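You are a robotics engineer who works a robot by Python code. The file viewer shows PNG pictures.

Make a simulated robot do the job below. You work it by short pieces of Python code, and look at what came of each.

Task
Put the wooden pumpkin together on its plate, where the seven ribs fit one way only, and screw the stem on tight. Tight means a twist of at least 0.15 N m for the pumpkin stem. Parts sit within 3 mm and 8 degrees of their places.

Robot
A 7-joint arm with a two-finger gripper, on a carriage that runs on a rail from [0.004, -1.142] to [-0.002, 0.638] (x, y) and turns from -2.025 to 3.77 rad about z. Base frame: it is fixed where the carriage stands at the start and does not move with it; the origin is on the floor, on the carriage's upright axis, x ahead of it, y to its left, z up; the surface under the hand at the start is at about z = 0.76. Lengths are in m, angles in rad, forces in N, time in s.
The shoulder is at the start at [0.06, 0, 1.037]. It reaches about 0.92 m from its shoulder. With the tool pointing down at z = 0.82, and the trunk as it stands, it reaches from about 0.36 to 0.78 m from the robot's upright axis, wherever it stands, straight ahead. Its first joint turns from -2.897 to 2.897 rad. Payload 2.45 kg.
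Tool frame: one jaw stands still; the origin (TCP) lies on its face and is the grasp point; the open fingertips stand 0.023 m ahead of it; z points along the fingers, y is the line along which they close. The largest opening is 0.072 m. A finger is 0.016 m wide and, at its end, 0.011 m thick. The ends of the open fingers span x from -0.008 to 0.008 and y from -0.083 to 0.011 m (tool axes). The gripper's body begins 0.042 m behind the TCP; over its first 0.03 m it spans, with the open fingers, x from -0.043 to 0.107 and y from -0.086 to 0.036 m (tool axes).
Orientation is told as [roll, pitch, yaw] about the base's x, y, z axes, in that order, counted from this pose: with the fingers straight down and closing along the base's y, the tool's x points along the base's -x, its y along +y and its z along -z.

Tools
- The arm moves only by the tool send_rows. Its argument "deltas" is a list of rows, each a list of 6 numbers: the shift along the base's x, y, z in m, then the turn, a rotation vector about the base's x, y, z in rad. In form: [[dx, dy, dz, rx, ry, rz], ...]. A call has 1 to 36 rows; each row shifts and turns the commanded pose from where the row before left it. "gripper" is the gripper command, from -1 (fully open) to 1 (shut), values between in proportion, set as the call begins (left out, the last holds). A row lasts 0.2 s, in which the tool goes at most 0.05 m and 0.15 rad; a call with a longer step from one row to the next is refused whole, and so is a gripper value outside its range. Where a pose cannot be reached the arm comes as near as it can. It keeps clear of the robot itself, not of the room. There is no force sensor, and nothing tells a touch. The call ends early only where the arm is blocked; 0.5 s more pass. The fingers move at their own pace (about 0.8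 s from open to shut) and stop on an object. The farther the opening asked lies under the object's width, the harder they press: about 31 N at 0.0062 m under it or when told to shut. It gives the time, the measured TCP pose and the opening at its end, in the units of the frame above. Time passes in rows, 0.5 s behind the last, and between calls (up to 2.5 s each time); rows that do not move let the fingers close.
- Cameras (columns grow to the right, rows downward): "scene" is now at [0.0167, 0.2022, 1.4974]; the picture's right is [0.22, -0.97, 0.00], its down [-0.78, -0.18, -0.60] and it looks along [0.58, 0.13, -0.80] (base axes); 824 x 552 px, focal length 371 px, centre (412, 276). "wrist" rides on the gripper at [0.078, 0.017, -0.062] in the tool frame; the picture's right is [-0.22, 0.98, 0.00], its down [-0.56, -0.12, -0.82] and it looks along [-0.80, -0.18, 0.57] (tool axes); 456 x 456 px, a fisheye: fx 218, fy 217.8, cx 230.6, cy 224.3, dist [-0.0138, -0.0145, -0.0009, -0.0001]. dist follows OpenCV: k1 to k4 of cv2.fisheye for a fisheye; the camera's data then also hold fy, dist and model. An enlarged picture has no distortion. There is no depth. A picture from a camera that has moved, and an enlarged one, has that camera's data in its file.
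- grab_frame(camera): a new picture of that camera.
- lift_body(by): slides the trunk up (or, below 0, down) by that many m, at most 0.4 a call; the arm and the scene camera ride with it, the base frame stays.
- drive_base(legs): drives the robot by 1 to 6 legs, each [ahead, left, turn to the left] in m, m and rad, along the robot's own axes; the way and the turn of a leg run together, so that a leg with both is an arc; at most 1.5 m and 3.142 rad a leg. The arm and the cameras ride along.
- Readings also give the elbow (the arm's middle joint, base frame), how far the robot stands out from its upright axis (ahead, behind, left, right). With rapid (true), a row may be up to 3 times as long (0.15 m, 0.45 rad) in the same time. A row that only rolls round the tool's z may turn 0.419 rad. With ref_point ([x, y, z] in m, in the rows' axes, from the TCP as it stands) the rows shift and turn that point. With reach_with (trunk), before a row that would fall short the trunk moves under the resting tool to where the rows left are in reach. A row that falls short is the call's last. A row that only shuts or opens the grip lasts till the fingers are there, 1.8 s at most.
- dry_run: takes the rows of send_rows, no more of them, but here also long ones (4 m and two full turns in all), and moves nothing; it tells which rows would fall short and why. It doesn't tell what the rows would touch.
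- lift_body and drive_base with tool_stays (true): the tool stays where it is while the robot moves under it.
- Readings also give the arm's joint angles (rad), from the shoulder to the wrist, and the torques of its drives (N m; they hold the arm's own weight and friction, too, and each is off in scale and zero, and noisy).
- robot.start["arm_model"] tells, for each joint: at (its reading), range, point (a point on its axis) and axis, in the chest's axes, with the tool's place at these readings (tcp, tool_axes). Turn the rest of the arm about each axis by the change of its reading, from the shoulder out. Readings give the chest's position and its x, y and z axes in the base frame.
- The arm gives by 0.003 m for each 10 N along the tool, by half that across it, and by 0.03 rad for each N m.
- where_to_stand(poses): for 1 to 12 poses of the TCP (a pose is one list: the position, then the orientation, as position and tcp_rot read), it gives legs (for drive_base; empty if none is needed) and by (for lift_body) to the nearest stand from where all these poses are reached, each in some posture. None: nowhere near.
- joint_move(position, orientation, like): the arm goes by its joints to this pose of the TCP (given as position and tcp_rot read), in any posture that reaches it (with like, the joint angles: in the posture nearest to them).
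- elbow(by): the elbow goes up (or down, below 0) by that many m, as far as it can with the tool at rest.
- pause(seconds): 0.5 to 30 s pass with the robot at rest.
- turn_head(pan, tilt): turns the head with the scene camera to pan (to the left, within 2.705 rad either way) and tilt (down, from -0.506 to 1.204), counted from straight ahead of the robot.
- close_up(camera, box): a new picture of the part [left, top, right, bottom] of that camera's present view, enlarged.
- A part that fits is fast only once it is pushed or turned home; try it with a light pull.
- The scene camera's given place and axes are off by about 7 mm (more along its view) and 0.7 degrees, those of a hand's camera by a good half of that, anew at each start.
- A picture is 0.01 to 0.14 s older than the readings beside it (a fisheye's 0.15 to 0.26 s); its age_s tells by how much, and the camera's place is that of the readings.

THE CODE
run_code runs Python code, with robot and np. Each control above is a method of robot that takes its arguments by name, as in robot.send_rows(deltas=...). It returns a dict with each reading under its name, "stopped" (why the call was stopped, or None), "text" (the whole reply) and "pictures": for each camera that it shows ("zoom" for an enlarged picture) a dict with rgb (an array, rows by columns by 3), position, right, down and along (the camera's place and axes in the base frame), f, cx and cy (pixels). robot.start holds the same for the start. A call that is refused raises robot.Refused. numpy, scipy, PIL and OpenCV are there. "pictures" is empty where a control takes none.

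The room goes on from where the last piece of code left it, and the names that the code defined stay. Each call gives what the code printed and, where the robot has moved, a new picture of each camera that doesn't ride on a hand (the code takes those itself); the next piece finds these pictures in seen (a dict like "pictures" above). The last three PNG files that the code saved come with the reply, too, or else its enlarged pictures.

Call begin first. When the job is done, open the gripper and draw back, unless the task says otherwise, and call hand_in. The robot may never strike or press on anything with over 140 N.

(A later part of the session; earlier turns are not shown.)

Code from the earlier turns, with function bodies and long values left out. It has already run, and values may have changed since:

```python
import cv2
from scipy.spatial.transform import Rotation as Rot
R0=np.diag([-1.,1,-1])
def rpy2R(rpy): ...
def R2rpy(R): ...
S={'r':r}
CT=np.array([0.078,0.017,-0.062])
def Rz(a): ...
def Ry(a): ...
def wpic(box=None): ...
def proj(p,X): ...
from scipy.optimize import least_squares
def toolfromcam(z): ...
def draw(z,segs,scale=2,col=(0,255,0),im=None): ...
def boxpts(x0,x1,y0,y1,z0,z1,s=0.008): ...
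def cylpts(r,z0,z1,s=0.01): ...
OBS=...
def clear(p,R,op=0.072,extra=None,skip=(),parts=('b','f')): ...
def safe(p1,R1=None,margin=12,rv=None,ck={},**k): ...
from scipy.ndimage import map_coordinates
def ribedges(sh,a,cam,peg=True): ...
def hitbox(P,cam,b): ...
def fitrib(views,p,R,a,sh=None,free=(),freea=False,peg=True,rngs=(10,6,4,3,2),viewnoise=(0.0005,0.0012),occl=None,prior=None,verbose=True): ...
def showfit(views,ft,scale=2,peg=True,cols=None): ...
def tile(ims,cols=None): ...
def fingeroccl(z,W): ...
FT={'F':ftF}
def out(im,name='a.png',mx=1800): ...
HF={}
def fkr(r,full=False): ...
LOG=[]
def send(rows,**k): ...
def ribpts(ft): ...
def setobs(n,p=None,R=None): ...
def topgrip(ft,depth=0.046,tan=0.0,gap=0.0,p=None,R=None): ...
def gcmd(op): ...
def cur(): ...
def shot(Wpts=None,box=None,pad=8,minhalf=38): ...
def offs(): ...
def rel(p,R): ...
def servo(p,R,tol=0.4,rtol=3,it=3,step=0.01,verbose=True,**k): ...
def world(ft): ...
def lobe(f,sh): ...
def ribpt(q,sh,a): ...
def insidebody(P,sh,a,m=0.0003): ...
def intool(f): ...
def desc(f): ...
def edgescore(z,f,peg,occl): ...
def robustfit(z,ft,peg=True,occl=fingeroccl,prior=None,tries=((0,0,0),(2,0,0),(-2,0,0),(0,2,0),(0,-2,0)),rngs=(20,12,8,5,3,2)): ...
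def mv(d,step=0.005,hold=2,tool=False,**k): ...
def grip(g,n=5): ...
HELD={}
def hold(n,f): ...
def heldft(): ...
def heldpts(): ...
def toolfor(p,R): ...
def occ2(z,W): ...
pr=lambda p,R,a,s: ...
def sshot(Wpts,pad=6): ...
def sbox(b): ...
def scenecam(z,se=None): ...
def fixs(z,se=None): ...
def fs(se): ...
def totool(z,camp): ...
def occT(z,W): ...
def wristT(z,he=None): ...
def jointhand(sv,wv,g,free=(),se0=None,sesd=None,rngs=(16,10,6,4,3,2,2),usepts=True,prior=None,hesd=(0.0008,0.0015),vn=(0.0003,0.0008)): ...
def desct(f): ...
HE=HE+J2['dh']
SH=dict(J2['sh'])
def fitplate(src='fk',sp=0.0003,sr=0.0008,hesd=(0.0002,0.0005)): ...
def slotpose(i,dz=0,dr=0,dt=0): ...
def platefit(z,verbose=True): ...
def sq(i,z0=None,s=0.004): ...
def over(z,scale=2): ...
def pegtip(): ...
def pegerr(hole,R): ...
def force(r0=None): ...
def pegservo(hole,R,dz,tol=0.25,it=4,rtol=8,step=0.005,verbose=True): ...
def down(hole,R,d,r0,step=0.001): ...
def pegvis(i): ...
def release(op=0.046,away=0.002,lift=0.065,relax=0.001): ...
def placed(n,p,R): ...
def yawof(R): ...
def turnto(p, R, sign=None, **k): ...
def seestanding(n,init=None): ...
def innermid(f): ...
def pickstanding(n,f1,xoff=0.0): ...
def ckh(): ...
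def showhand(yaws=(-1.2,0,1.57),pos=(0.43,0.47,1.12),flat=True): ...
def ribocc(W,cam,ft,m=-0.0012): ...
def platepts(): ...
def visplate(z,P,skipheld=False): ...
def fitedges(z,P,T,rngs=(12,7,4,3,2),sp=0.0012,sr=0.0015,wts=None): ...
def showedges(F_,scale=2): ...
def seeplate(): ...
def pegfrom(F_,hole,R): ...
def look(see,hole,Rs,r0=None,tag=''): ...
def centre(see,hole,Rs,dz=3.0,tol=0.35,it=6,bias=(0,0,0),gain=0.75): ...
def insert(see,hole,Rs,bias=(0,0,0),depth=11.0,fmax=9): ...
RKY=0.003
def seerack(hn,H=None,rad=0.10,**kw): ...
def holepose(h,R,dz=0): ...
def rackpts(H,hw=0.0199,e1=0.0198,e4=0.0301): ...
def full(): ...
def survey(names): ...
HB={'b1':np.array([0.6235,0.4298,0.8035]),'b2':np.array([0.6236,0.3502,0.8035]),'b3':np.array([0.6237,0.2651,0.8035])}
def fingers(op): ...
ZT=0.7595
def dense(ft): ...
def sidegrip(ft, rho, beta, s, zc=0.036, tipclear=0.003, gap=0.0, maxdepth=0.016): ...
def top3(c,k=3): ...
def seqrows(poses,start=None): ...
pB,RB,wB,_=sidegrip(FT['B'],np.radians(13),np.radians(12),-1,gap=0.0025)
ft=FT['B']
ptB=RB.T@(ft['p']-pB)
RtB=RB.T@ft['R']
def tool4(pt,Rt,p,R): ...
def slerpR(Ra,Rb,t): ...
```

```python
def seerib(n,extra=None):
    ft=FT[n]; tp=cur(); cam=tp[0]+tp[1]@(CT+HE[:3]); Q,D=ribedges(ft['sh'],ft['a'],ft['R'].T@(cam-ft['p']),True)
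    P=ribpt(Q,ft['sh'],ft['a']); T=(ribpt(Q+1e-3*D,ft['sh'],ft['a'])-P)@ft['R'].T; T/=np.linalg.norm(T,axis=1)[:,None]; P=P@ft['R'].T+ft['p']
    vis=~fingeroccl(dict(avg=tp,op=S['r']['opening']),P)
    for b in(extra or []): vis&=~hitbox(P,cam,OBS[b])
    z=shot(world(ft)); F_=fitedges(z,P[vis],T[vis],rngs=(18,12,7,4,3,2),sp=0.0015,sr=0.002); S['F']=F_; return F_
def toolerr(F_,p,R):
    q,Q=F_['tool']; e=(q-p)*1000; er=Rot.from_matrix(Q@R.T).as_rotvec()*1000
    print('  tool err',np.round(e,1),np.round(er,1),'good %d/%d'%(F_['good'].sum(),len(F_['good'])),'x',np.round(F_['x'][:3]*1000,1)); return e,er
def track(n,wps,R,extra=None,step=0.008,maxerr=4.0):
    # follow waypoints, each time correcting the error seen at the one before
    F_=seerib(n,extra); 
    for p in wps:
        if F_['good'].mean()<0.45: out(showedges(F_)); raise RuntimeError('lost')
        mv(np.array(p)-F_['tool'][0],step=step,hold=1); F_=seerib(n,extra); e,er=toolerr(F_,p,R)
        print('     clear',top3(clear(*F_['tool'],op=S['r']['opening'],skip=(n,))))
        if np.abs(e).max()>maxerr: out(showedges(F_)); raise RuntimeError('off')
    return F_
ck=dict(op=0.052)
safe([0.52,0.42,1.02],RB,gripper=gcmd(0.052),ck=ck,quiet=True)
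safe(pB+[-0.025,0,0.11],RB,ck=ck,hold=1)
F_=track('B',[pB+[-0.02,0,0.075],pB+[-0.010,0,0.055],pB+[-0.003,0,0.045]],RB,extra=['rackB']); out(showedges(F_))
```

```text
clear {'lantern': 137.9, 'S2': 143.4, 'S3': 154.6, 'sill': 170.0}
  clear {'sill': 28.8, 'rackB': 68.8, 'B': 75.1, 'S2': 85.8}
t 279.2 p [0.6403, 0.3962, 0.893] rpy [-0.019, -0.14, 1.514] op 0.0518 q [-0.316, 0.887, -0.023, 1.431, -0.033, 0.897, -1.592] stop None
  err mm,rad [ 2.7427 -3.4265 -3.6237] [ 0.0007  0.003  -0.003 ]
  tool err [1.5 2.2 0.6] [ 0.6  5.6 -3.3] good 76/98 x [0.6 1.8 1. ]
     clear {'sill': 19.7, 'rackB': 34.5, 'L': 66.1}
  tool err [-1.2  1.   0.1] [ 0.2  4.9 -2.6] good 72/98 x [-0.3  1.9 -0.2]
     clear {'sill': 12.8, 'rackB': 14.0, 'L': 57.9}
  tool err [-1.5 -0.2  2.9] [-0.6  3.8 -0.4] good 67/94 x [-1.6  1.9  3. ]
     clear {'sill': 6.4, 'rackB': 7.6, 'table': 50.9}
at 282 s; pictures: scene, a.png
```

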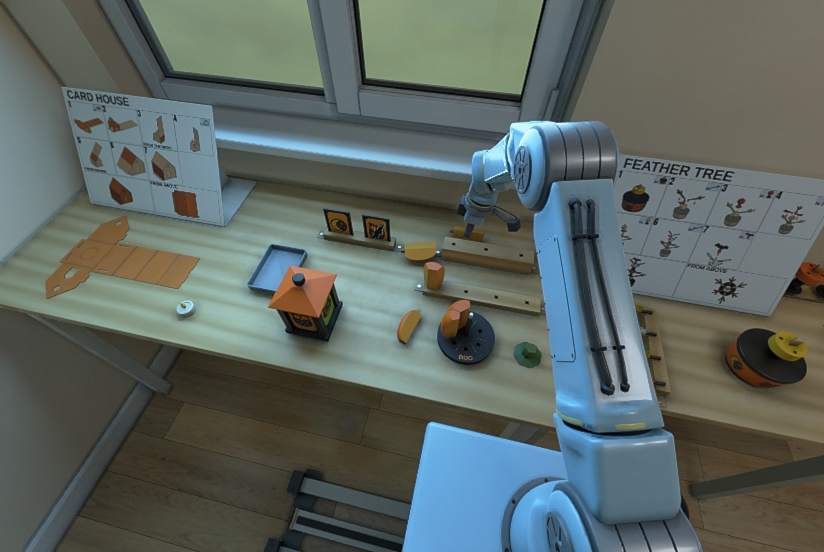

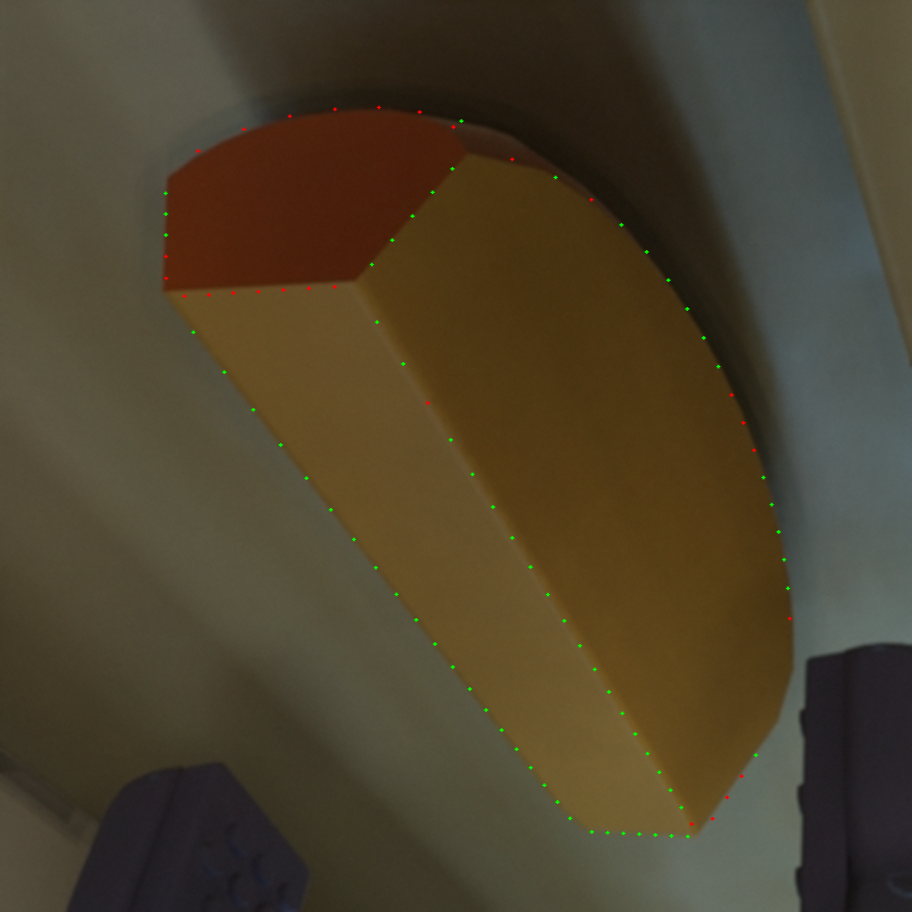

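```python
def seelying(n,init=None,occ=None):
    ft=init or FT[n]; D=dense(ft); z=shot(world(ft))
    pr=lambda p,R,a,s:np.r_[((D@R[2]+p[2]).min()-ZT)/0.0004]
    f=robustfit(z,ft,peg=True,occl=(lambda z,W:fingeroccl(z,W)|hitbox(W,np.array(z['position']),OBS[occ])) if occ else fingeroccl,prior=pr,rngs=(14,10,6,4,3,2))
    pt,Rt_=intool(f); Pt=D@Rt_.T+pt
    print('  rib shift',np.round((f['p']+f['R']@[.04,0,.036]-FT[n]['p']-FT[n]['R']@[.04,0,.036])*1000,1),'rot',np.round(Rot.from_matrix(FT[n]['R'].T@f['R']).as_rotvec()*1000),'tool y range',np.round([Pt[:,1].min()*1000,Pt[:,1].max()*1000],1),'tip over table',round(((fingers(S['r']['opening'])@cur()[1].T+cur()[0])[:,2].min()-ZT)*1000,1))
    S['z']=z; return f,Pt[:,1].max()
f,ym=seelying('B',occ='rackB'); print(top3(clear(*cur(),op=0.052,skip=('B',))),(cur()[0]-pB)*1000)
def gostep(dz,ygap):
    global f,ym
    q,Q=cur(); d=np.array([0,pB[1]-q[1],pB[2]+dz-q[2]]); d[0]=0
    # sideways so that the fixed pad keeps the gap
    dy=ym-Q[:,1]@d+ygap; d=d+Q[:,1]*dy; mv(d,step=0.005,hold=1); f,ym=seelying('B',f,occ='rackB'); print('  ',top3(clear(*cur(),op=0.052,skip=('B',))),(cur()[0]-pB)*1000)
gostep(0.034,0.004); gostep(0.022,0.003); gostep(0.010,0.0025)
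out(showfit([S['z']],f))
```

```text
score (64, 96) rms 0.43
  rib shift [ 0.4 -4.  -1.1] rot [ 19. -13.  -5.] tool y range [-41.2  -5.1] tip over table 47.9
{'sill': 4.8, 'rackB': 6.3, 'table': 47.9} [-2.9152 -2.0397 44.9061]
score (70, 93) rms 0.36
  rib shift [-0.3 -2.8 -1. ] rot [17. -4. -2.] tool y range [-38.8  -2.7] tip over table 37.3
   {'sill': 3.1, 'rackB': 6.9, 'table': 37.3} [-0.9165  0.4679 34.2423]
score (49, 89) rms 0.43
  rib shift [-3.9 -7.2  0.1] rot [ 37. -23. -48.] tool y range [-35.4   0.6] tip over table 24.1
   {'rackB': 5.5, 'sill': 13.8, 'table': 24.1} [-0.9213 -0.68   21.0209]
score (44, 89) rms 0.44
  rib shift [-6.  -9.5  0.2] rot [ 53. -27. -51.] tool y range [-37.1  -0.8] tip over table 12.9
   {'rackB': 1.7, 'table': 12.9, 'sill': 25.4} [-4.0172 -0.8139  9.8653]
at 285 s; pictures: scene, a.png
```

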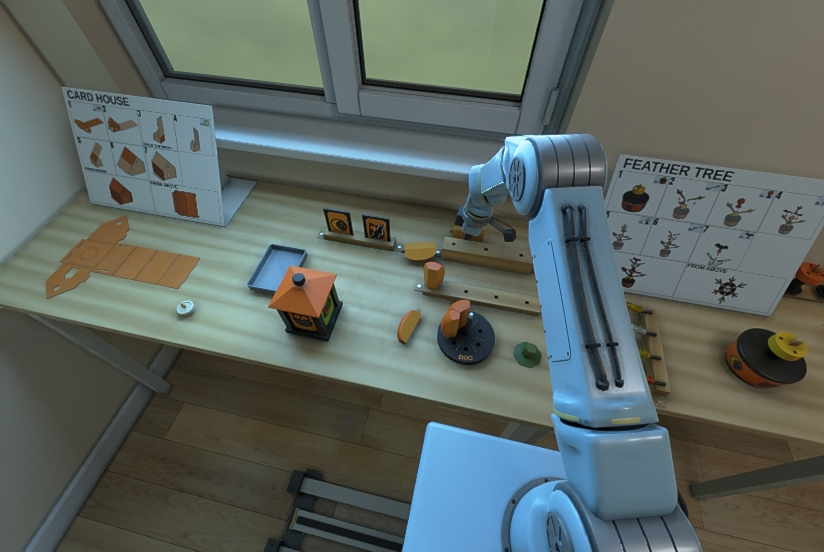

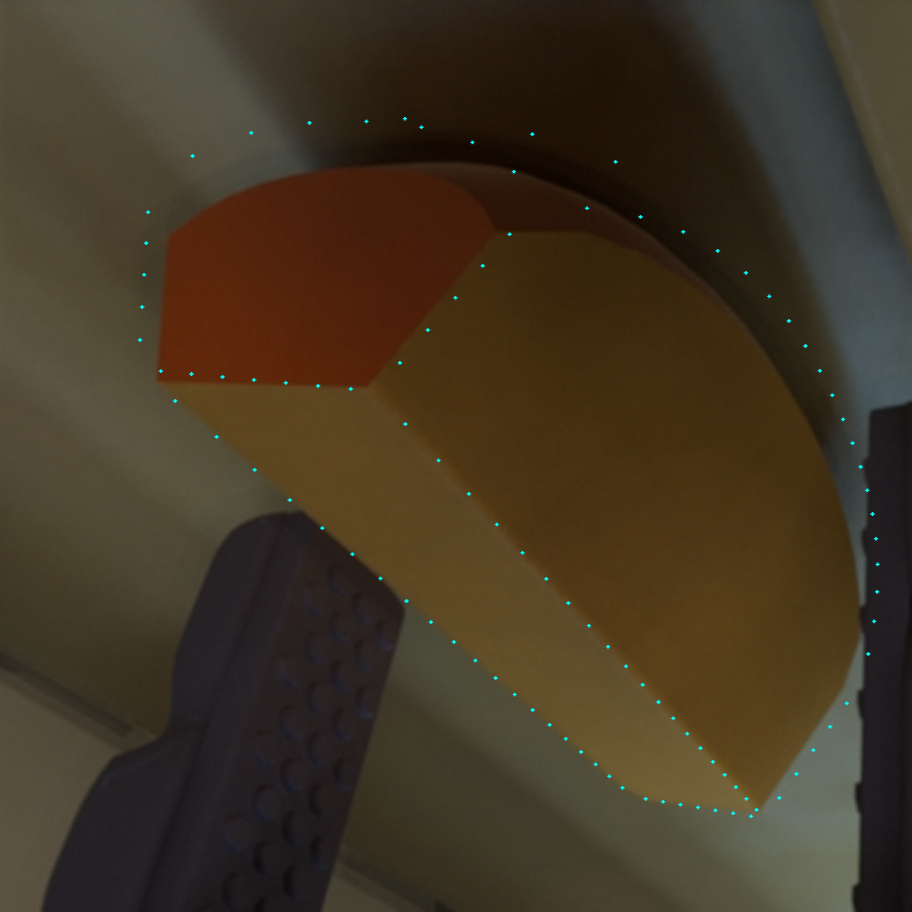

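```python
def search(z,uv,nrm,rng):
    if 'sm' not in z: z['sm']=cv2.GaussianBlur(z['rgb'].astype(np.float32),(0,0),0.9)
    s=np.arange(-rng-5,rng+5.01,0.5); tan=np.c_[-nrm[:,1],nrm[:,0]]; acc=0
    for o in(-3,-1.5,0,1.5,3):
        X=uv[:,None]+s[None,:,None]*nrm[:,None]+o*tan[:,None]
        acc=acc+np.stack([map_coordinates(z['sm'][...,c],[X[...,1],X[...,0]],order=1,mode='nearest') for c in range(3)],-1)/5
    gr=(acc[:,2:]-acc[:,:-2]); s=s[1:-1]
    gs=gr[:,8:-8]-0.5*(gr[:,:-16]+gr[:,16:])*0.0; 
    lum=gr.mean(2,keepdims=True); G=np.linalg.norm(gr-0.5*lum,axis=2)
    g=G[:,8:-8]; sharp=g-np.minimum(G[:,:-16],G[:,16:]); s=s[8:-8]      # soft shadow ramps score little
    ismax=np.zeros_like(g,bool); ismax[:,1:-1]=(g[:,1:-1]>=g[:,:-2])&(g[:,1:-1]>g[:,2:])
    sc=np.maximum(sharp,0)**0.8*ismax*np.exp(-0.5*(s/rng)**2)[None]; j=np.clip(sc.argmax(1),1,len(s)-2); ii=np.arange(len(j))
    a_,b_,c_=g[ii,j-1],g[ii,j],g[ii,j+1]; off=s[j]+0.5*np.clip(0.5*(a_-c_)/np.minimum(a_-2*b_+c_,-1e-6),-1,1)
    h,w_=z['rgb'].shape[:2]
    ok=(sharp[ii,j]>1.6)&(sc.max(1)>0)&(uv[:,0]>3)&(uv[:,0]<w_-4)&(uv[:,1]>3)&(uv[:,1]<h-4)
    return off,ok
def seelying(n,init=None,occ=None,rsd=0.02):
    ft=FT[n]; D=dense(ft); z=shot(world(ft)); m=np.array([.04,0,.036]); c0=ft['p']+ft['R']@m
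    pr=lambda p,R,a,s:np.r_[((D@R[2]+p[2]).min()-ZT)/0.0005,Rot.from_matrix(R@ft['R'].T).as_rotvec()/rsd,(p+R@m-c0)/0.002]
    f=robustfit(z,init or ft,peg=True,occl=(lambda z,W:fingeroccl(z,W)|hitbox(W,np.array(z['position']),OBS[occ])) if occ else fingeroccl,prior=pr,rngs=(16,12,8,5,3,2))
    pt,Rt_=intool(f); Pt=D@Rt_.T+pt
    print('  rib shift',np.round((f['p']+f['R']@m-c0)*1000,1),'rot',np.round(Rot.from_matrix(ft['R'].T@f['R']).as_rotvec()*1000),'tool y range',np.round([Pt[:,1].min()*1000,Pt[:,1].max()*1000],1),'tip over table',round(((fingers(S['r']['opening'])@cur()[1].T+cur()[0])[:,2].min()-ZT)*1000,1))
    S['z']=z; return f,Pt[:,1].max()
f,ym=seelying('B',occ='rackB'); out(showfit([S['z']],f))
```

```text
score (46, 90) rms 0.47
  rib shift [-3.4 -5.  -2.1] rot [ 55. -30. -25.] tool y range [-39.6  -3. ] tip over table 12.9
at 285 s; pictures: a.png
```

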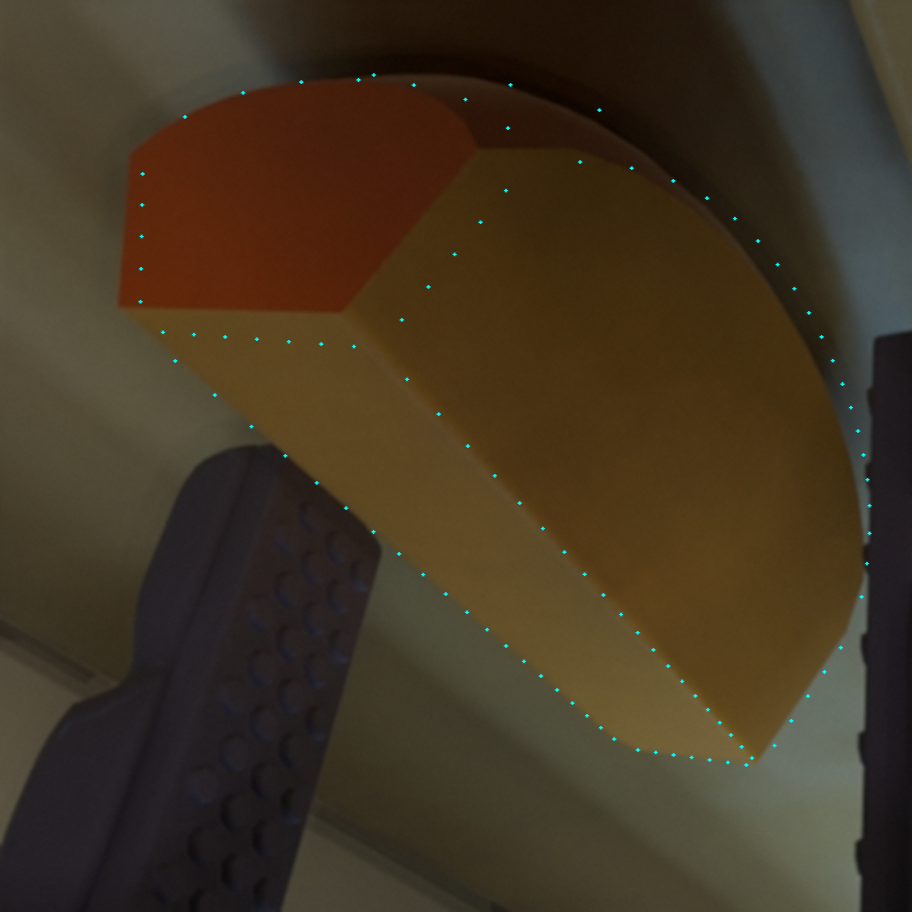

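```python
z=S['z']; ft=FT['B']
def pnp(z,ft,Q,uv):
    M=ribpt(np.array(Q,float),ft['sh'],ft['a']); uv=np.array(uv,float)
    f_=lambda x:(proj(z,M@(Rot.from_rotvec(x[3:]).as_matrix()@ft['R']).T+ft['p']+x[:3])-uv).ravel()
    print('before',np.round(f_(np.zeros(6)),1)); s=least_squares(f_,np.zeros(6),x_scale=[1e-3]*3+[0.02]*3); print('after',np.round(s.fun,1),s.x*1000)
    return dict(ft,p=ft['p']+s.x[:3],R=Rot.from_rotvec(s.x[3:]).as_matrix()@ft['R'])
g=pnp(z,ft,[[0,1,1,0],[0,1,-1,0],[0,1,1,1],[0,1,-1,1],[0,0,-1,0],[0,0,-1,1]],np.array([(119,306),(344,312),(132,153),(478,149),(757,762),(846,632)])/2)
f=fitrib([z],g['p'],g['R'],g['a'],sh=SH,occl=fingeroccl,rngs=(6,4,3,2),viewnoise=(1e-5,1e-5))
m=np.array([.04,0,.036]); print((f['p']+f['R']@m-ft['p']-ft['R']@m)*1000,Rot.from_matrix(ft['R'].T@f['R']).as_rotvec()*1000,(dense(f)@f['R'][2]+f['p'][2]).min())
pt,Rt_=intool(f); Pt=dense(f)@Rt_.T+pt; print(Pt.min(0)*1000,Pt.max(0)*1000)
out(np.hstack([showfit([z],ft),showfit([z],f)]))
```

```text
before [ 2.6 49.6 -0.7 49.7 -0.8 41.6  2.  41.9  2.7 26.   3.3 20.9]
after [ 2.5  2.3 -2.6  1.1  0.5 -1.2  0.6 -2.6 -1.3  1.9 -0.1 -1.5] [ 0.5359 -2.0359 -4.9822 11.1049  7.1691 -4.6018]
n 81 rms 0.39 width 44.35 +-  {} sd mm [0.11 0.12 0.09] rad [0.0014 0.0028 0.0016]
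[-0.7696 -3.0397 -4.6108] [11.0153  2.0412  1.2136] 0.7548088686088648
[-36.1689 -41.8519  -2.718 ] [43.4147 -5.709  43.4662]
at 285 s; pictures: a.png
```

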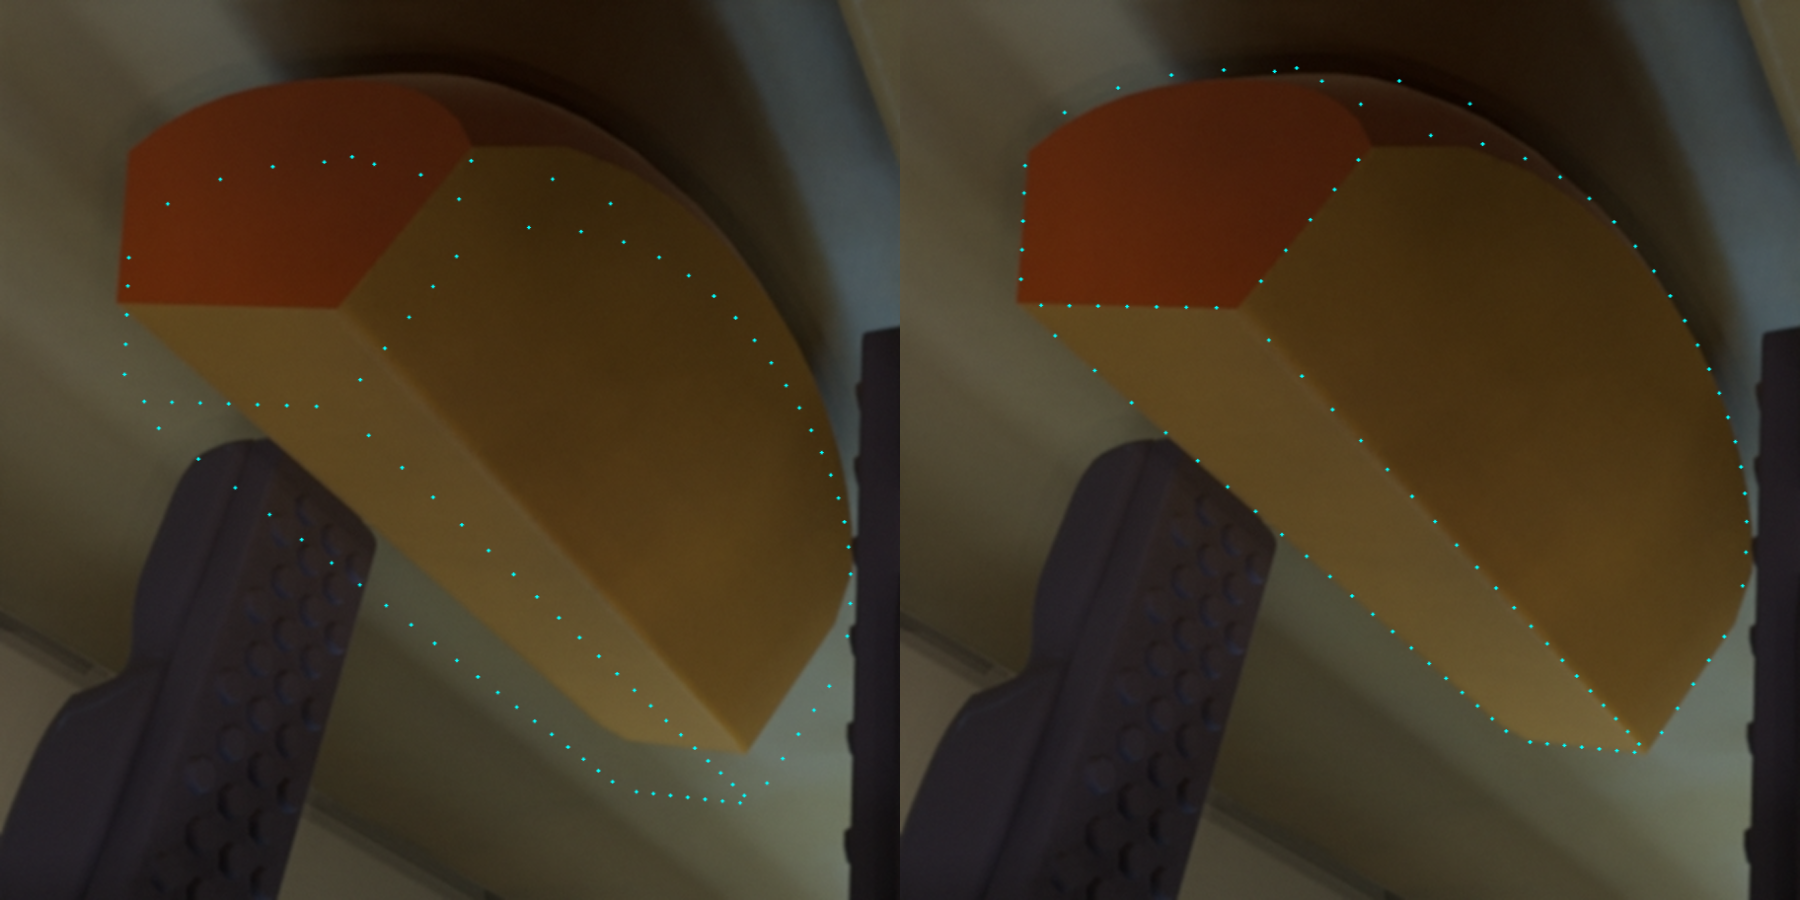

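```python
for r,c in LOG[-7:]:
    p,R=fkr(r); print(r['time_s'],r['chest position'],r['joint angles'],'read-fk',np.round((np.array(r['position'])-p)*1000,1),'fk-cmd',np.round((p-c[0])*1000,1),np.round(Rot.from_matrix(rpy2R(r['tcp_rot'])@R.T).as_rotvec()*1000),r['joint torques'])
w=wpic(); print('cam-fk',(toolfromcam(w)[0]-cur()[0])*1000)
r=robot.pause(seconds=0.5); S['r']=r; print(r['position'],cur()[0],r['joint angles'])
w=full(); im=draw(w,[np.array(s_) for s_ in [[[0.6437,y,0.8035] for y in np.linspace(0.24,0.4547,20)],[[0.6437,y,ZT] for y in np.linspace(0.24,0.4547,20)],[[0.6035,y,0.8035] for y in np.linspace(0.24,0.4547,20)]]+[[HB[n]+[a,b,0] for a,b in((.0045,.0045),(.0045,-.0045),(-.0045,-.0045),(-.0045,.0045),(.0045,.0045))] for n in HB]],scale=3); out(im)
```

```text
279.2 [-0.0005, 0.1929, 1.0376] [-0.316, 0.887, -0.023, 1.431, -0.033, 0.897, -1.592] read-fk [0.6 0.5 0.4] fk-cmd [ 2.1 -3.9 -4. ] [ 2. -2. -1.] [2.32, -24.6, 0.08, -6.15, 0.27, -0.25, -0.09]
280.7 [-0.0002, 0.1929, 1.0376] [-0.314, 0.946, -0.012, 1.414, -0.017, 0.845, -1.576] read-fk [-0.3 -0.2  0.1] fk-cmd [ 1.3 -1.2 -3.2] [ 0. -3.  3.] [2.11, -25.86, 0.19, -6.04, 0.24, -0.21, -0.11]
281.7 [-0.0002, 0.1929, 1.0376] [-0.305, 0.993, -0.007, 1.377, -0.017, 0.833, -1.578] read-fk [ 0.5  0.8 -1. ] fk-cmd [ 0.9 -0.3 -1.8] [1. 1. 1.] [2.54, -26.43, -0.43, -6.17, 0.16, -0.33, -0.09]
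282.5 [-0.0, 0.193, 1.0376] [-0.3, 1.025, -0.007, 1.339, -0.023, 0.84, -1.583] read-fk [ 0.1  0.2 -0.8] fk-cmd [ 0.7 -0.5 -2.1] [ 3.  2. -1.] [2.19, -26.9, 0.02, -6.25, 0.28, -0.25, -0.17]
283.5 [-0.0001, 0.1929, 1.0376] [-0.3, 1.049, -0.003, 1.323, -0.019, 0.829, -1.578] read-fk [0.6 0.4 0.6] fk-cmd [ 1.3  0.1 -1.9] [-1. -1.  1.] [2.57, -26.1, -0.13, -6.8, 0.1, -0.08, -0.22]
284.4 [-0.0001, 0.1929, 1.0376] [-0.297, 1.072, 0.0, 1.318, -0.016, 0.81, -1.576] read-fk [0.6 1.5 1.2] fk-cmd [ 1.4 -0.6 -2.9] [-0. -1. -1.] [2.17, -27.32, 0.01, -6.34, 0.25, -0.24, -0.09]
285.3 [-0.0001, 0.1929, 1.0376] [-0.297, 1.086, 0.003, 1.328, -0.009, 0.782, -1.569] read-fk [0.4 1.3 0.4] fk-cmd [ 1.2 -1.6 -2.9] [ 2. -1. -0.] [2.83, -27.41, 0.22, -5.69, 0.26, -0.31, -0.1]
cam-fk [0.3438 1.6243 1.8583]
[0.6589, 0.4001, 0.7971] [0.6589 0.399  0.7978] [-0.297, 1.084, 0.003, 1.328, -0.009, 0.782, -1.569]
at 286 s; pictures: scene, a.png
```

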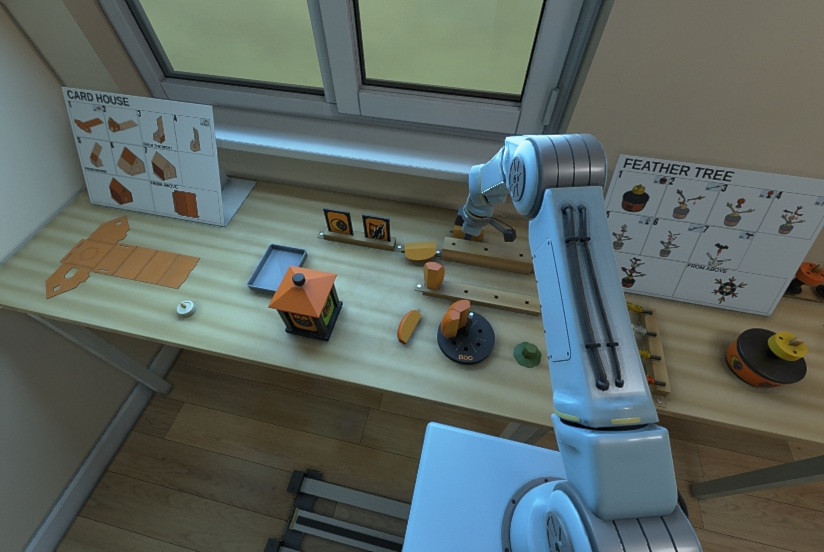

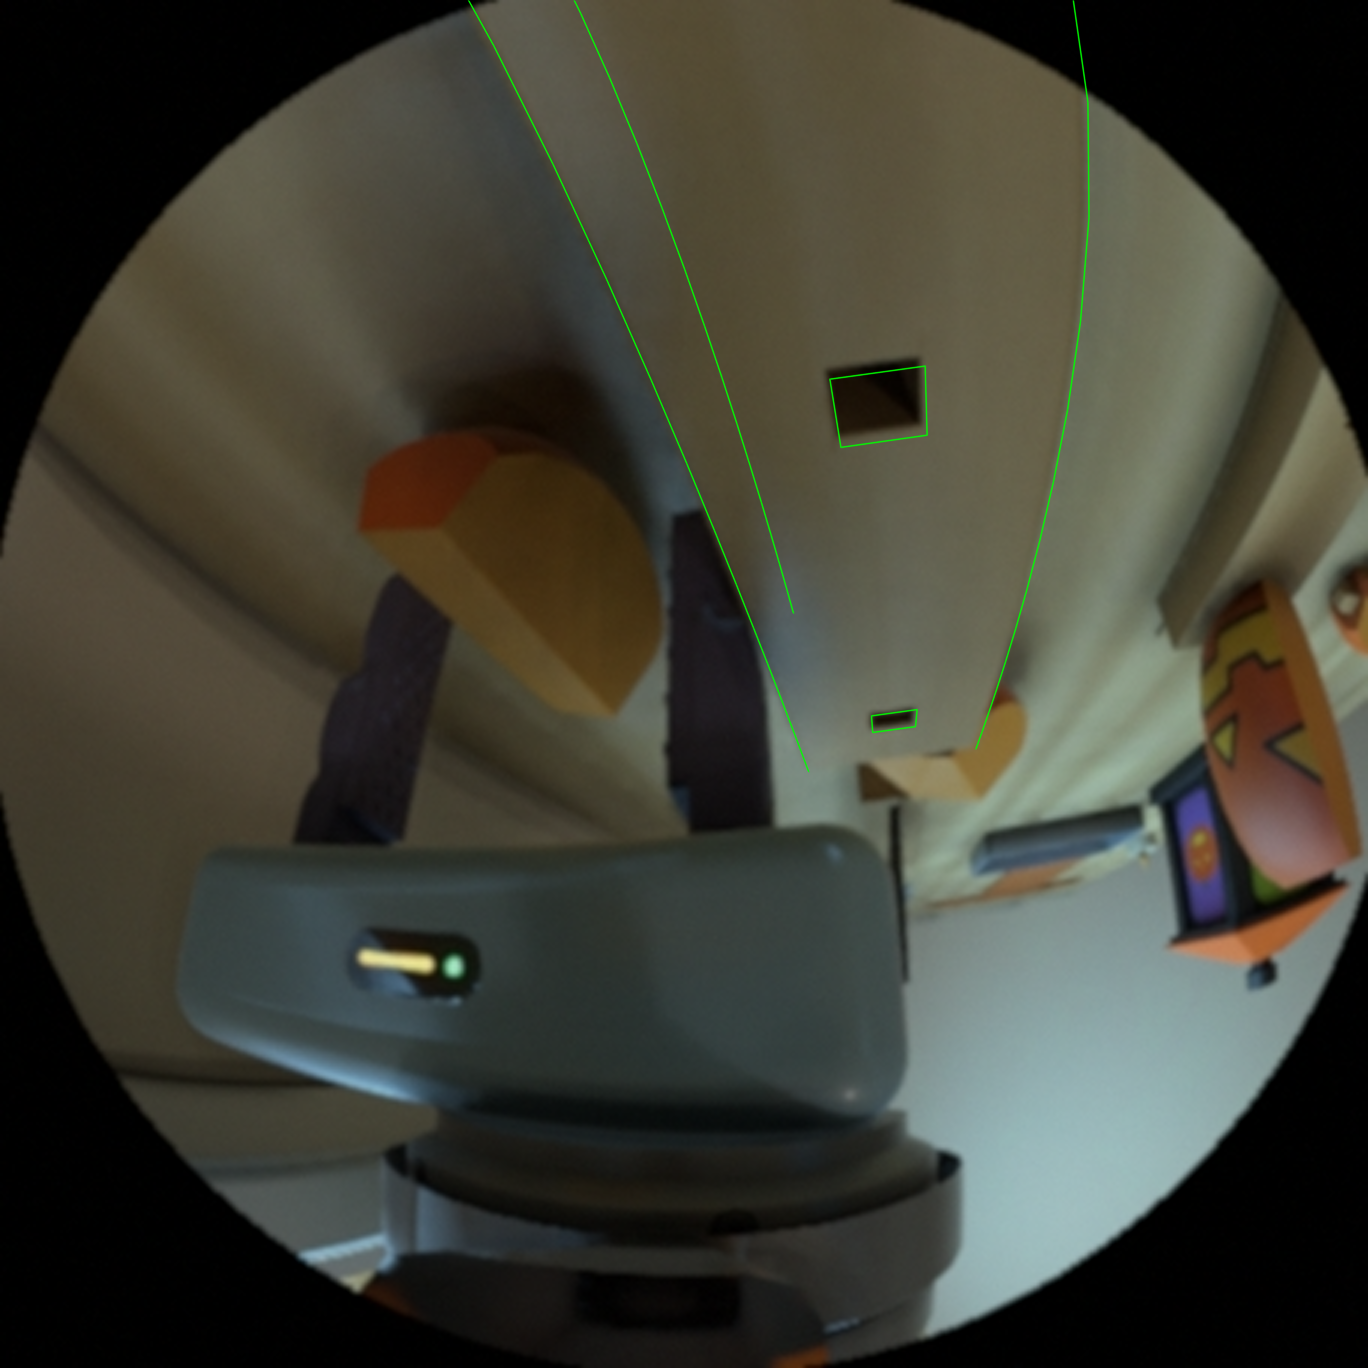

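```python
FT['B']['seen']=f
mv([0.0035,-0.002,0],hold=1)
mv([0,0,-0.004],step=0.002,hold=1); r0=S['r']
def tiph(): return round(((fingers(S['r']['opening'])@cur()[1].T+cur()[0])[:,2].min()-ZT)*1000,1)
print(tiph(),S['r']['position'])
for k in range(6):
    mv([0,0,-0.002],step=0.001,hold=1); F=force(r0); print(tiph(),S['r']['position'],F,round((cur()[0]-S['cmd'][0])[2]*1000,1))
    if F[2]<-3.5 or tiph()<-1.5: break
z=shot(world(f)); g=robustfit(z,f,rngs=(20,14,8,5,3,2)); pt,Rt_=intool(g); Pt=dense(g)@Rt_.T+pt; print(Pt.min(0)*1000,Pt.max(0)*1000,(dense(g)@g['R'][2]+g['p'][2]).min())
out(showfit([z],g))
```

```text
10.1 [0.6627, 0.3973, 0.7938]
8.2 [0.6621, 0.3994, 0.7914] [-0.3 -0.1  0.4] -1.7
5.0 [0.6627, 0.3973, 0.7883] [ 0.7  0.3 -0.2] -2.8
3.4 [0.663, 0.3983, 0.7868] [0.1 0.1 0.2] -2.5
1.4 [0.6612, 0.3984, 0.7863] [-0.3  0.5  0.3] -2.5
1.1 [0.6626, 0.3968, 0.784] [-1.4 -0.3 -2.4] -0.8
0.5 [0.6626, 0.3968, 0.7839] [ 0.3 -0.1 -7.3] 0.7
score (64, 87) rms 0.4
[-39.6586 -39.0327 -17.7255] [39.9622 -2.8709 28.4765] 0.7577275056968833
at 293 s; pictures: scene, a.png
```

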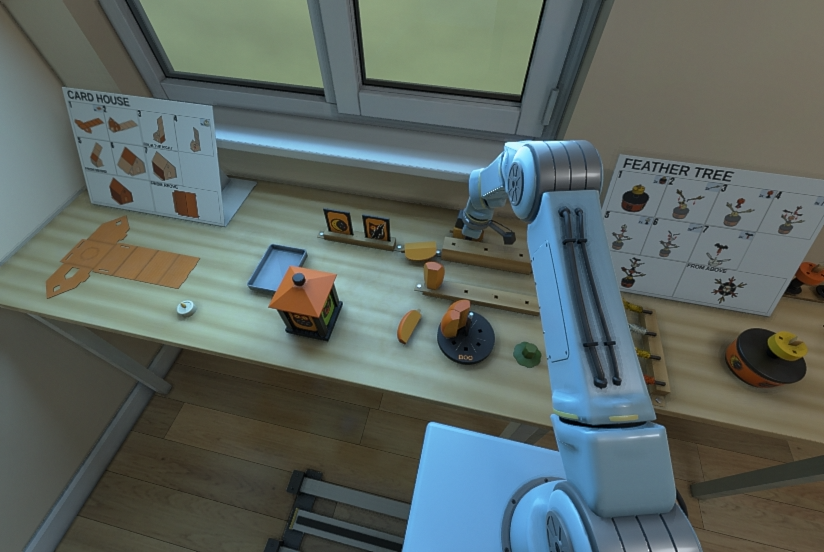

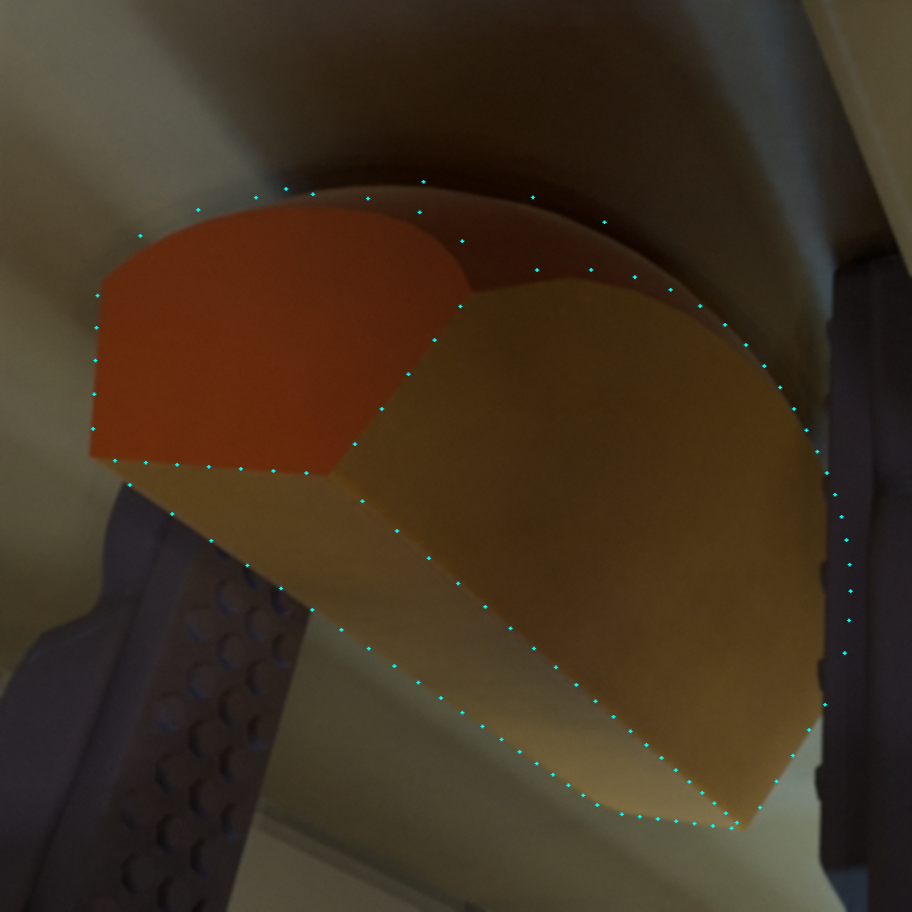

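```python
ZT=0.760
mv([0,0,0.0045],step=0.002,hold=0); mv([0,-0.002,0],tool=True,hold=1); print(tiph(),force(r0))
grip(gcmd(0.041),2); grip(gcmd(0.033),2); grip(1.0,3); print(tiph(),force(r0),top3(clear(*cur(),op=0.036,skip=('B',))))
z=shot(world(g)); g2=robustfit(z,g,rngs=(24,16,10,6,3,2)); hold('B',g2); Pt=dense(g2)@HELD['Rt'].T+HELD['pt']; print(Pt.min(0)*1000,Pt.max(0)*1000,HELD['Rt'])
out(showfit([z],g2))
```

```text
2.0 [-0.6 -0.1 -0.3]
opening 0.0407
opening 0.0351
opening 0.0348
2.4 [-1.2 -0.2  1.2] {'table': 2.9, 'rackB': 7.8, 'sill': 27.1}
score (57, 84) rms 0.48
[-40.8028 -35.6042 -15.6934] [38.8528  0.0911 30.4642] [[ 0.1884  0.0636  0.98  ]
 [ 0.2697 -0.9629  0.0106]
 [ 0.9443  0.2623 -0.1986]]
at 297 s; pictures: scene, a.png
```

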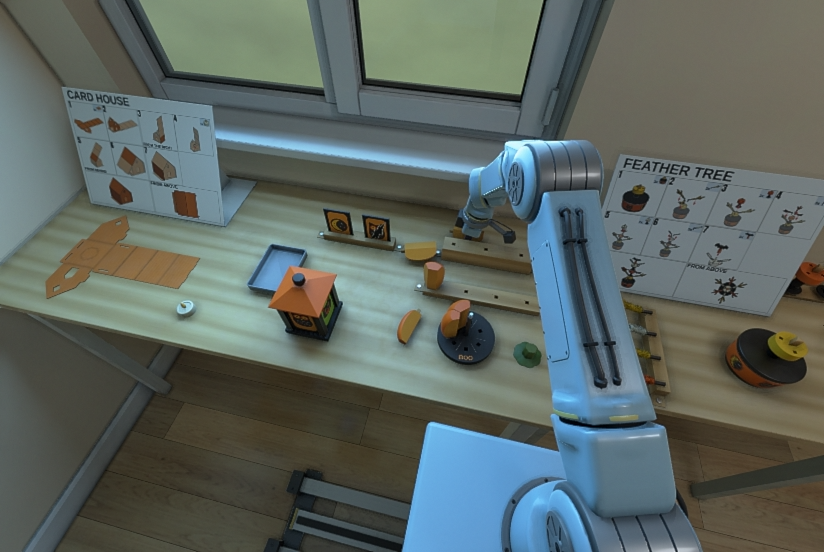

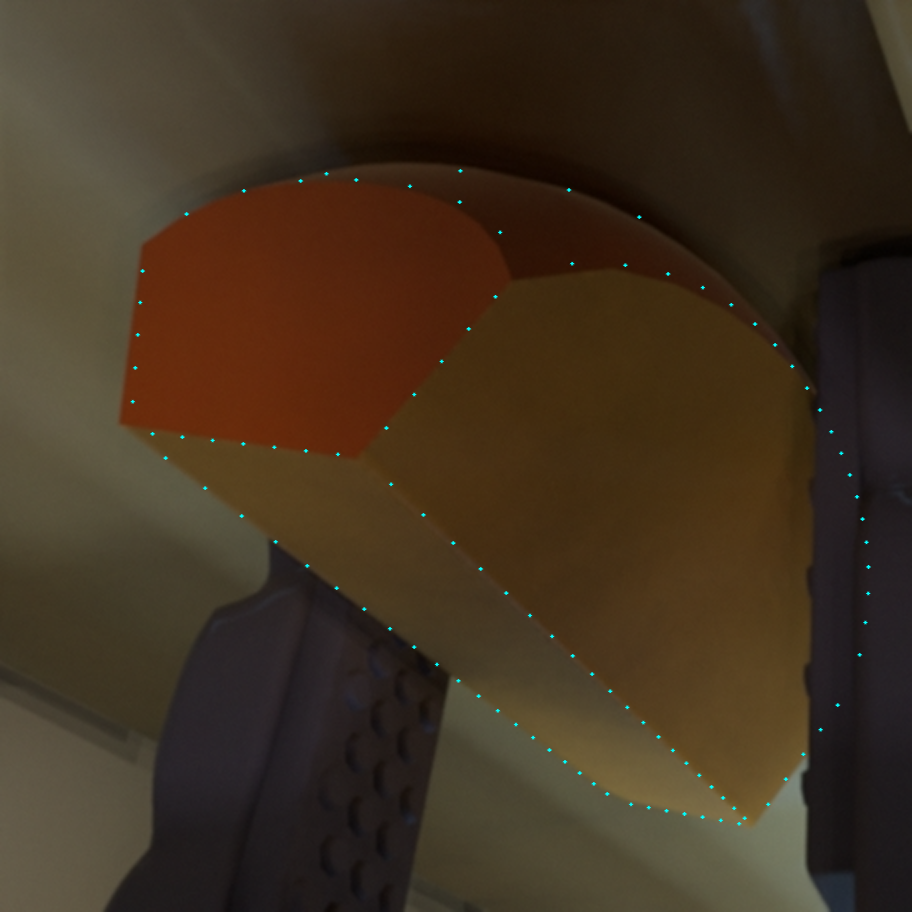

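```python
for dx,dz in((0,0.012),(-0.001,0.028),(-0.003,0.042),(-0.010,0.056),(-0.022,0.08),(-0.04,0.12)):
    q,Q=cur(); mv(np.array([pB[0]+dx,q[1],pB[2]+dz])-q,step=0.006,hold=0); print(top3(clear(*cur(),**ckh())),S['r']['opening'])
mid=np.array([0.53,0.42,1.04]); safe(mid,ck=ckh(),quiet=True,hold=1)
z=shot(world(heldft())); g3=robustfit(z,heldft(),rngs=(24,16,10,6,3,2)); print(intool(g3)[0]*1000-HELD['pt']*1000,Rot.from_matrix(intool(g3)[1]@HELD['Rt'].T).as_rotvec()*1000); hold('B',g3)
zs=fixs(sshot(world(heldft())))
out(tile([showfit([z],g3,scale=1),showfit([zs],heldft(),scale=1)]))
```

```text
{'rackB': 5.4, 'table': 10.6, 'sill': 22.8} 0.0348
{'rackB': 6.5, 'sill': 8.5, 'table': 25.5} 0.0344
{'rackB': 4.3, 'sill': 5.8, 'table': 41.1} 0.0344
{'sill': 11.2, 'rackB': 14.5, 'L': 49.6} 0.0344
{'sill': 24.0, 'rackB': 37.6, 'L': 59.4} 0.0344
{'sill': 47.2, 'rackB': 76.5, 'S2': 89.7} 0.0344
  clear {'sill': 62.4, 'S2': 88.6, 'rackB': 91.6, 'L': 104.6}
score (64, 85) rms 0.45
[-0.2293 -0.7938  0.2654] [-33.175   -1.9545   0.6962]
at 306 s; pictures: scene, a.png
```

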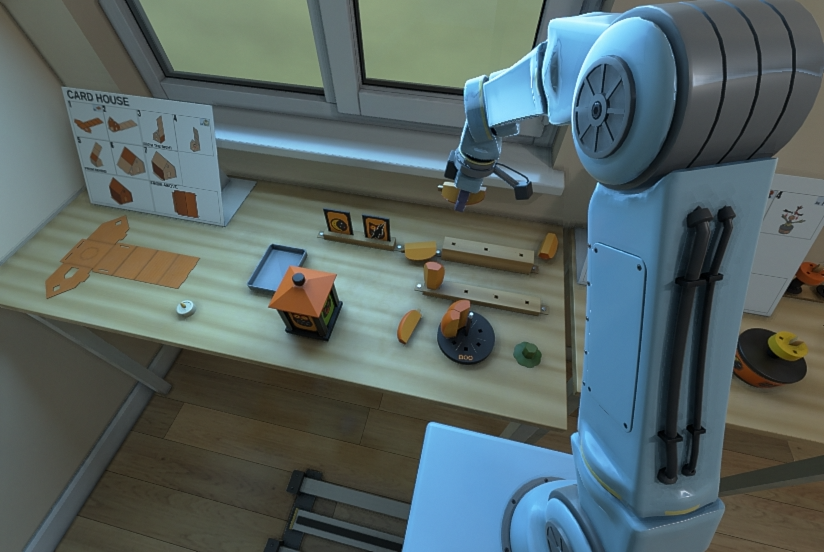

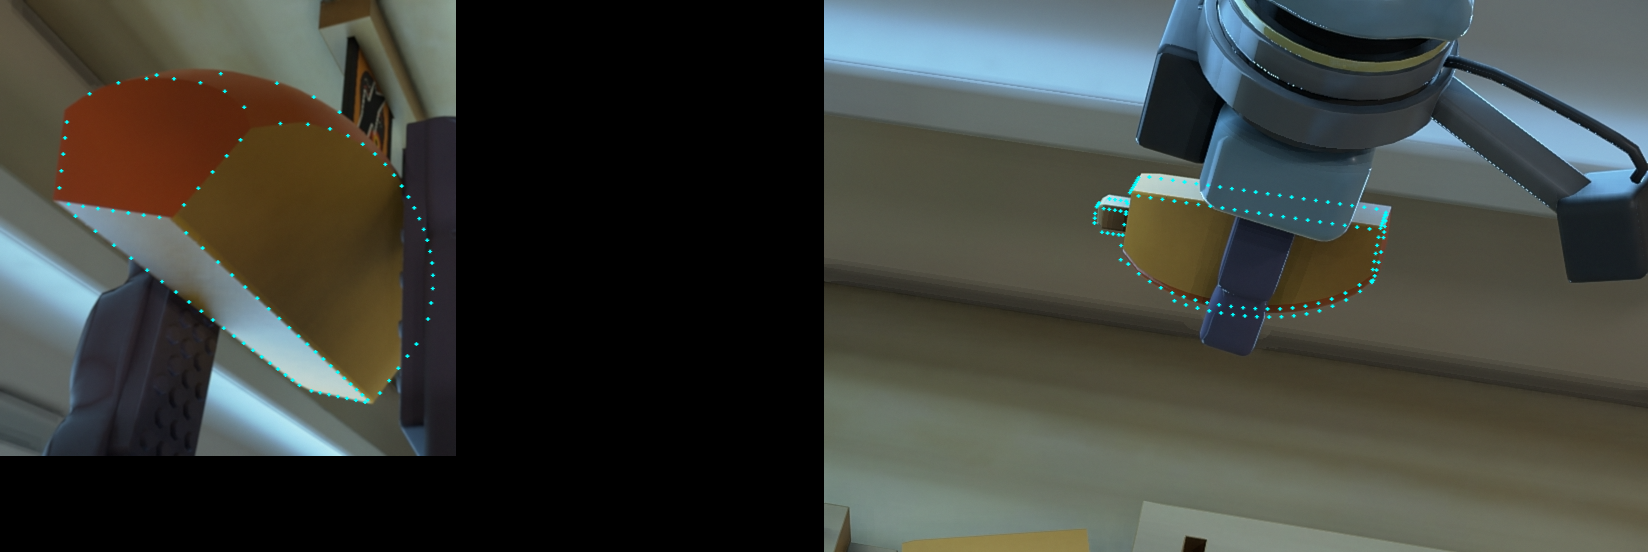

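```python
r=robot.pause(seconds=6); S['r']=r; print(r['opening'])
def rollof(): 
    z_=HELD['Rt'].T@np.array([0,1.,0]); return np.degrees(np.arctan2(-z_[0],z_[1]))
def refit(n):
    z=shot(world(heldft())); g=robustfit(z,heldft(),rngs=(24,16,10,6,3,2)); print('moved',np.round(Rot.from_matrix(intool(g)[1]@HELD['Rt'].T).as_rotvec()*1000)); hold(n,g); print('roll',rollof()); return z,g
refit('B')
def showside(Rs_,pos=(0.44,0.52,1.08)):
    sv=[]
    for R_ in Rs_:
        safe(pos,R_,ck=ckh(),hold=2,quiet=True); sv.append(sshot(world(heldft())))
    zi,_=refit(HELD['n']); ft=FT[HELD['n']]; g=dict(p=HELD['pt'],R=HELD['Rt'],a=ft['a'],sh=SH); desct(g)
    J=jointhand(sv,[zi],g,usepts=False,sesd=np.array([1,1,1,1,1,1])*0.001,hesd=(0.001,0.002),vn=(0.0006,0.0015),rngs=(14,10,6,4,3,2,2)); desct(J); print(J['EE'][:,:3].ravel()*1000)
    out(showfit(J['tv'],J,scale=1,cols=2)); HELD['pt'],HELD['Rt']=J['p'],J['R']; print('roll',rollof(),S['r']['opening']); return J
J=showside([Ry(0.75)@Rz(a_)@R0 for a_ in(0.7,1.57,2.4)])
```

```text
0.0344
score (65, 85) rms 0.45
moved [-1.  1.  1.]
roll -162.4004445856582
  clear {'S2': 159.9, 'lantern': 164.7, 'S3': 177.3, 'sill': 190.5}
  clear {'lantern': 154.5, 'S2': 183.2, 'wall': 192.0, 'S3': 200.4}
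  clear {'lantern': 155.9, 'S2': 184.8, 'wall': 192.0, 'S3': 205.1}
score (63, 84) rms 0.44
moved [12.  2. -2.]
roll -163.10168238281736
inner top [ 34.9842 -24.9358 -13.6601] inner bottom [-40.4906 -25.3295   1.7241] peg tip [-49.1712 -22.1062  14.5116] rot mrad [-1247.946   -931.2103  1533.901 ]
n [52, 94, 83, 69] rms 0.51 {} sd [0.68 0.5  0.78] [2.4 1.3 2.1] 
 se [-1.3727  4.5309  1.9812 -8.151   0.9084  2.2718] dh [-0.7293  0.4504 -0.5704  0.9313  0.378   1.6828]
inner top [ 34.0086 -24.7135 -13.4673] inner bottom [-41.5369 -25.0739   1.5668] peg tip [-50.2922 -21.5925  14.2352] rot mrad [-1267.2549  -922.0516  1549.638 ]
[ 0.331  -0.022   0.2198  0.267   0.1389  0.3266 -0.5437 -0.1087 -0.3131]
roll -161.75242408782762 0.0344
at 318 s; pictures: scene, a.png
```

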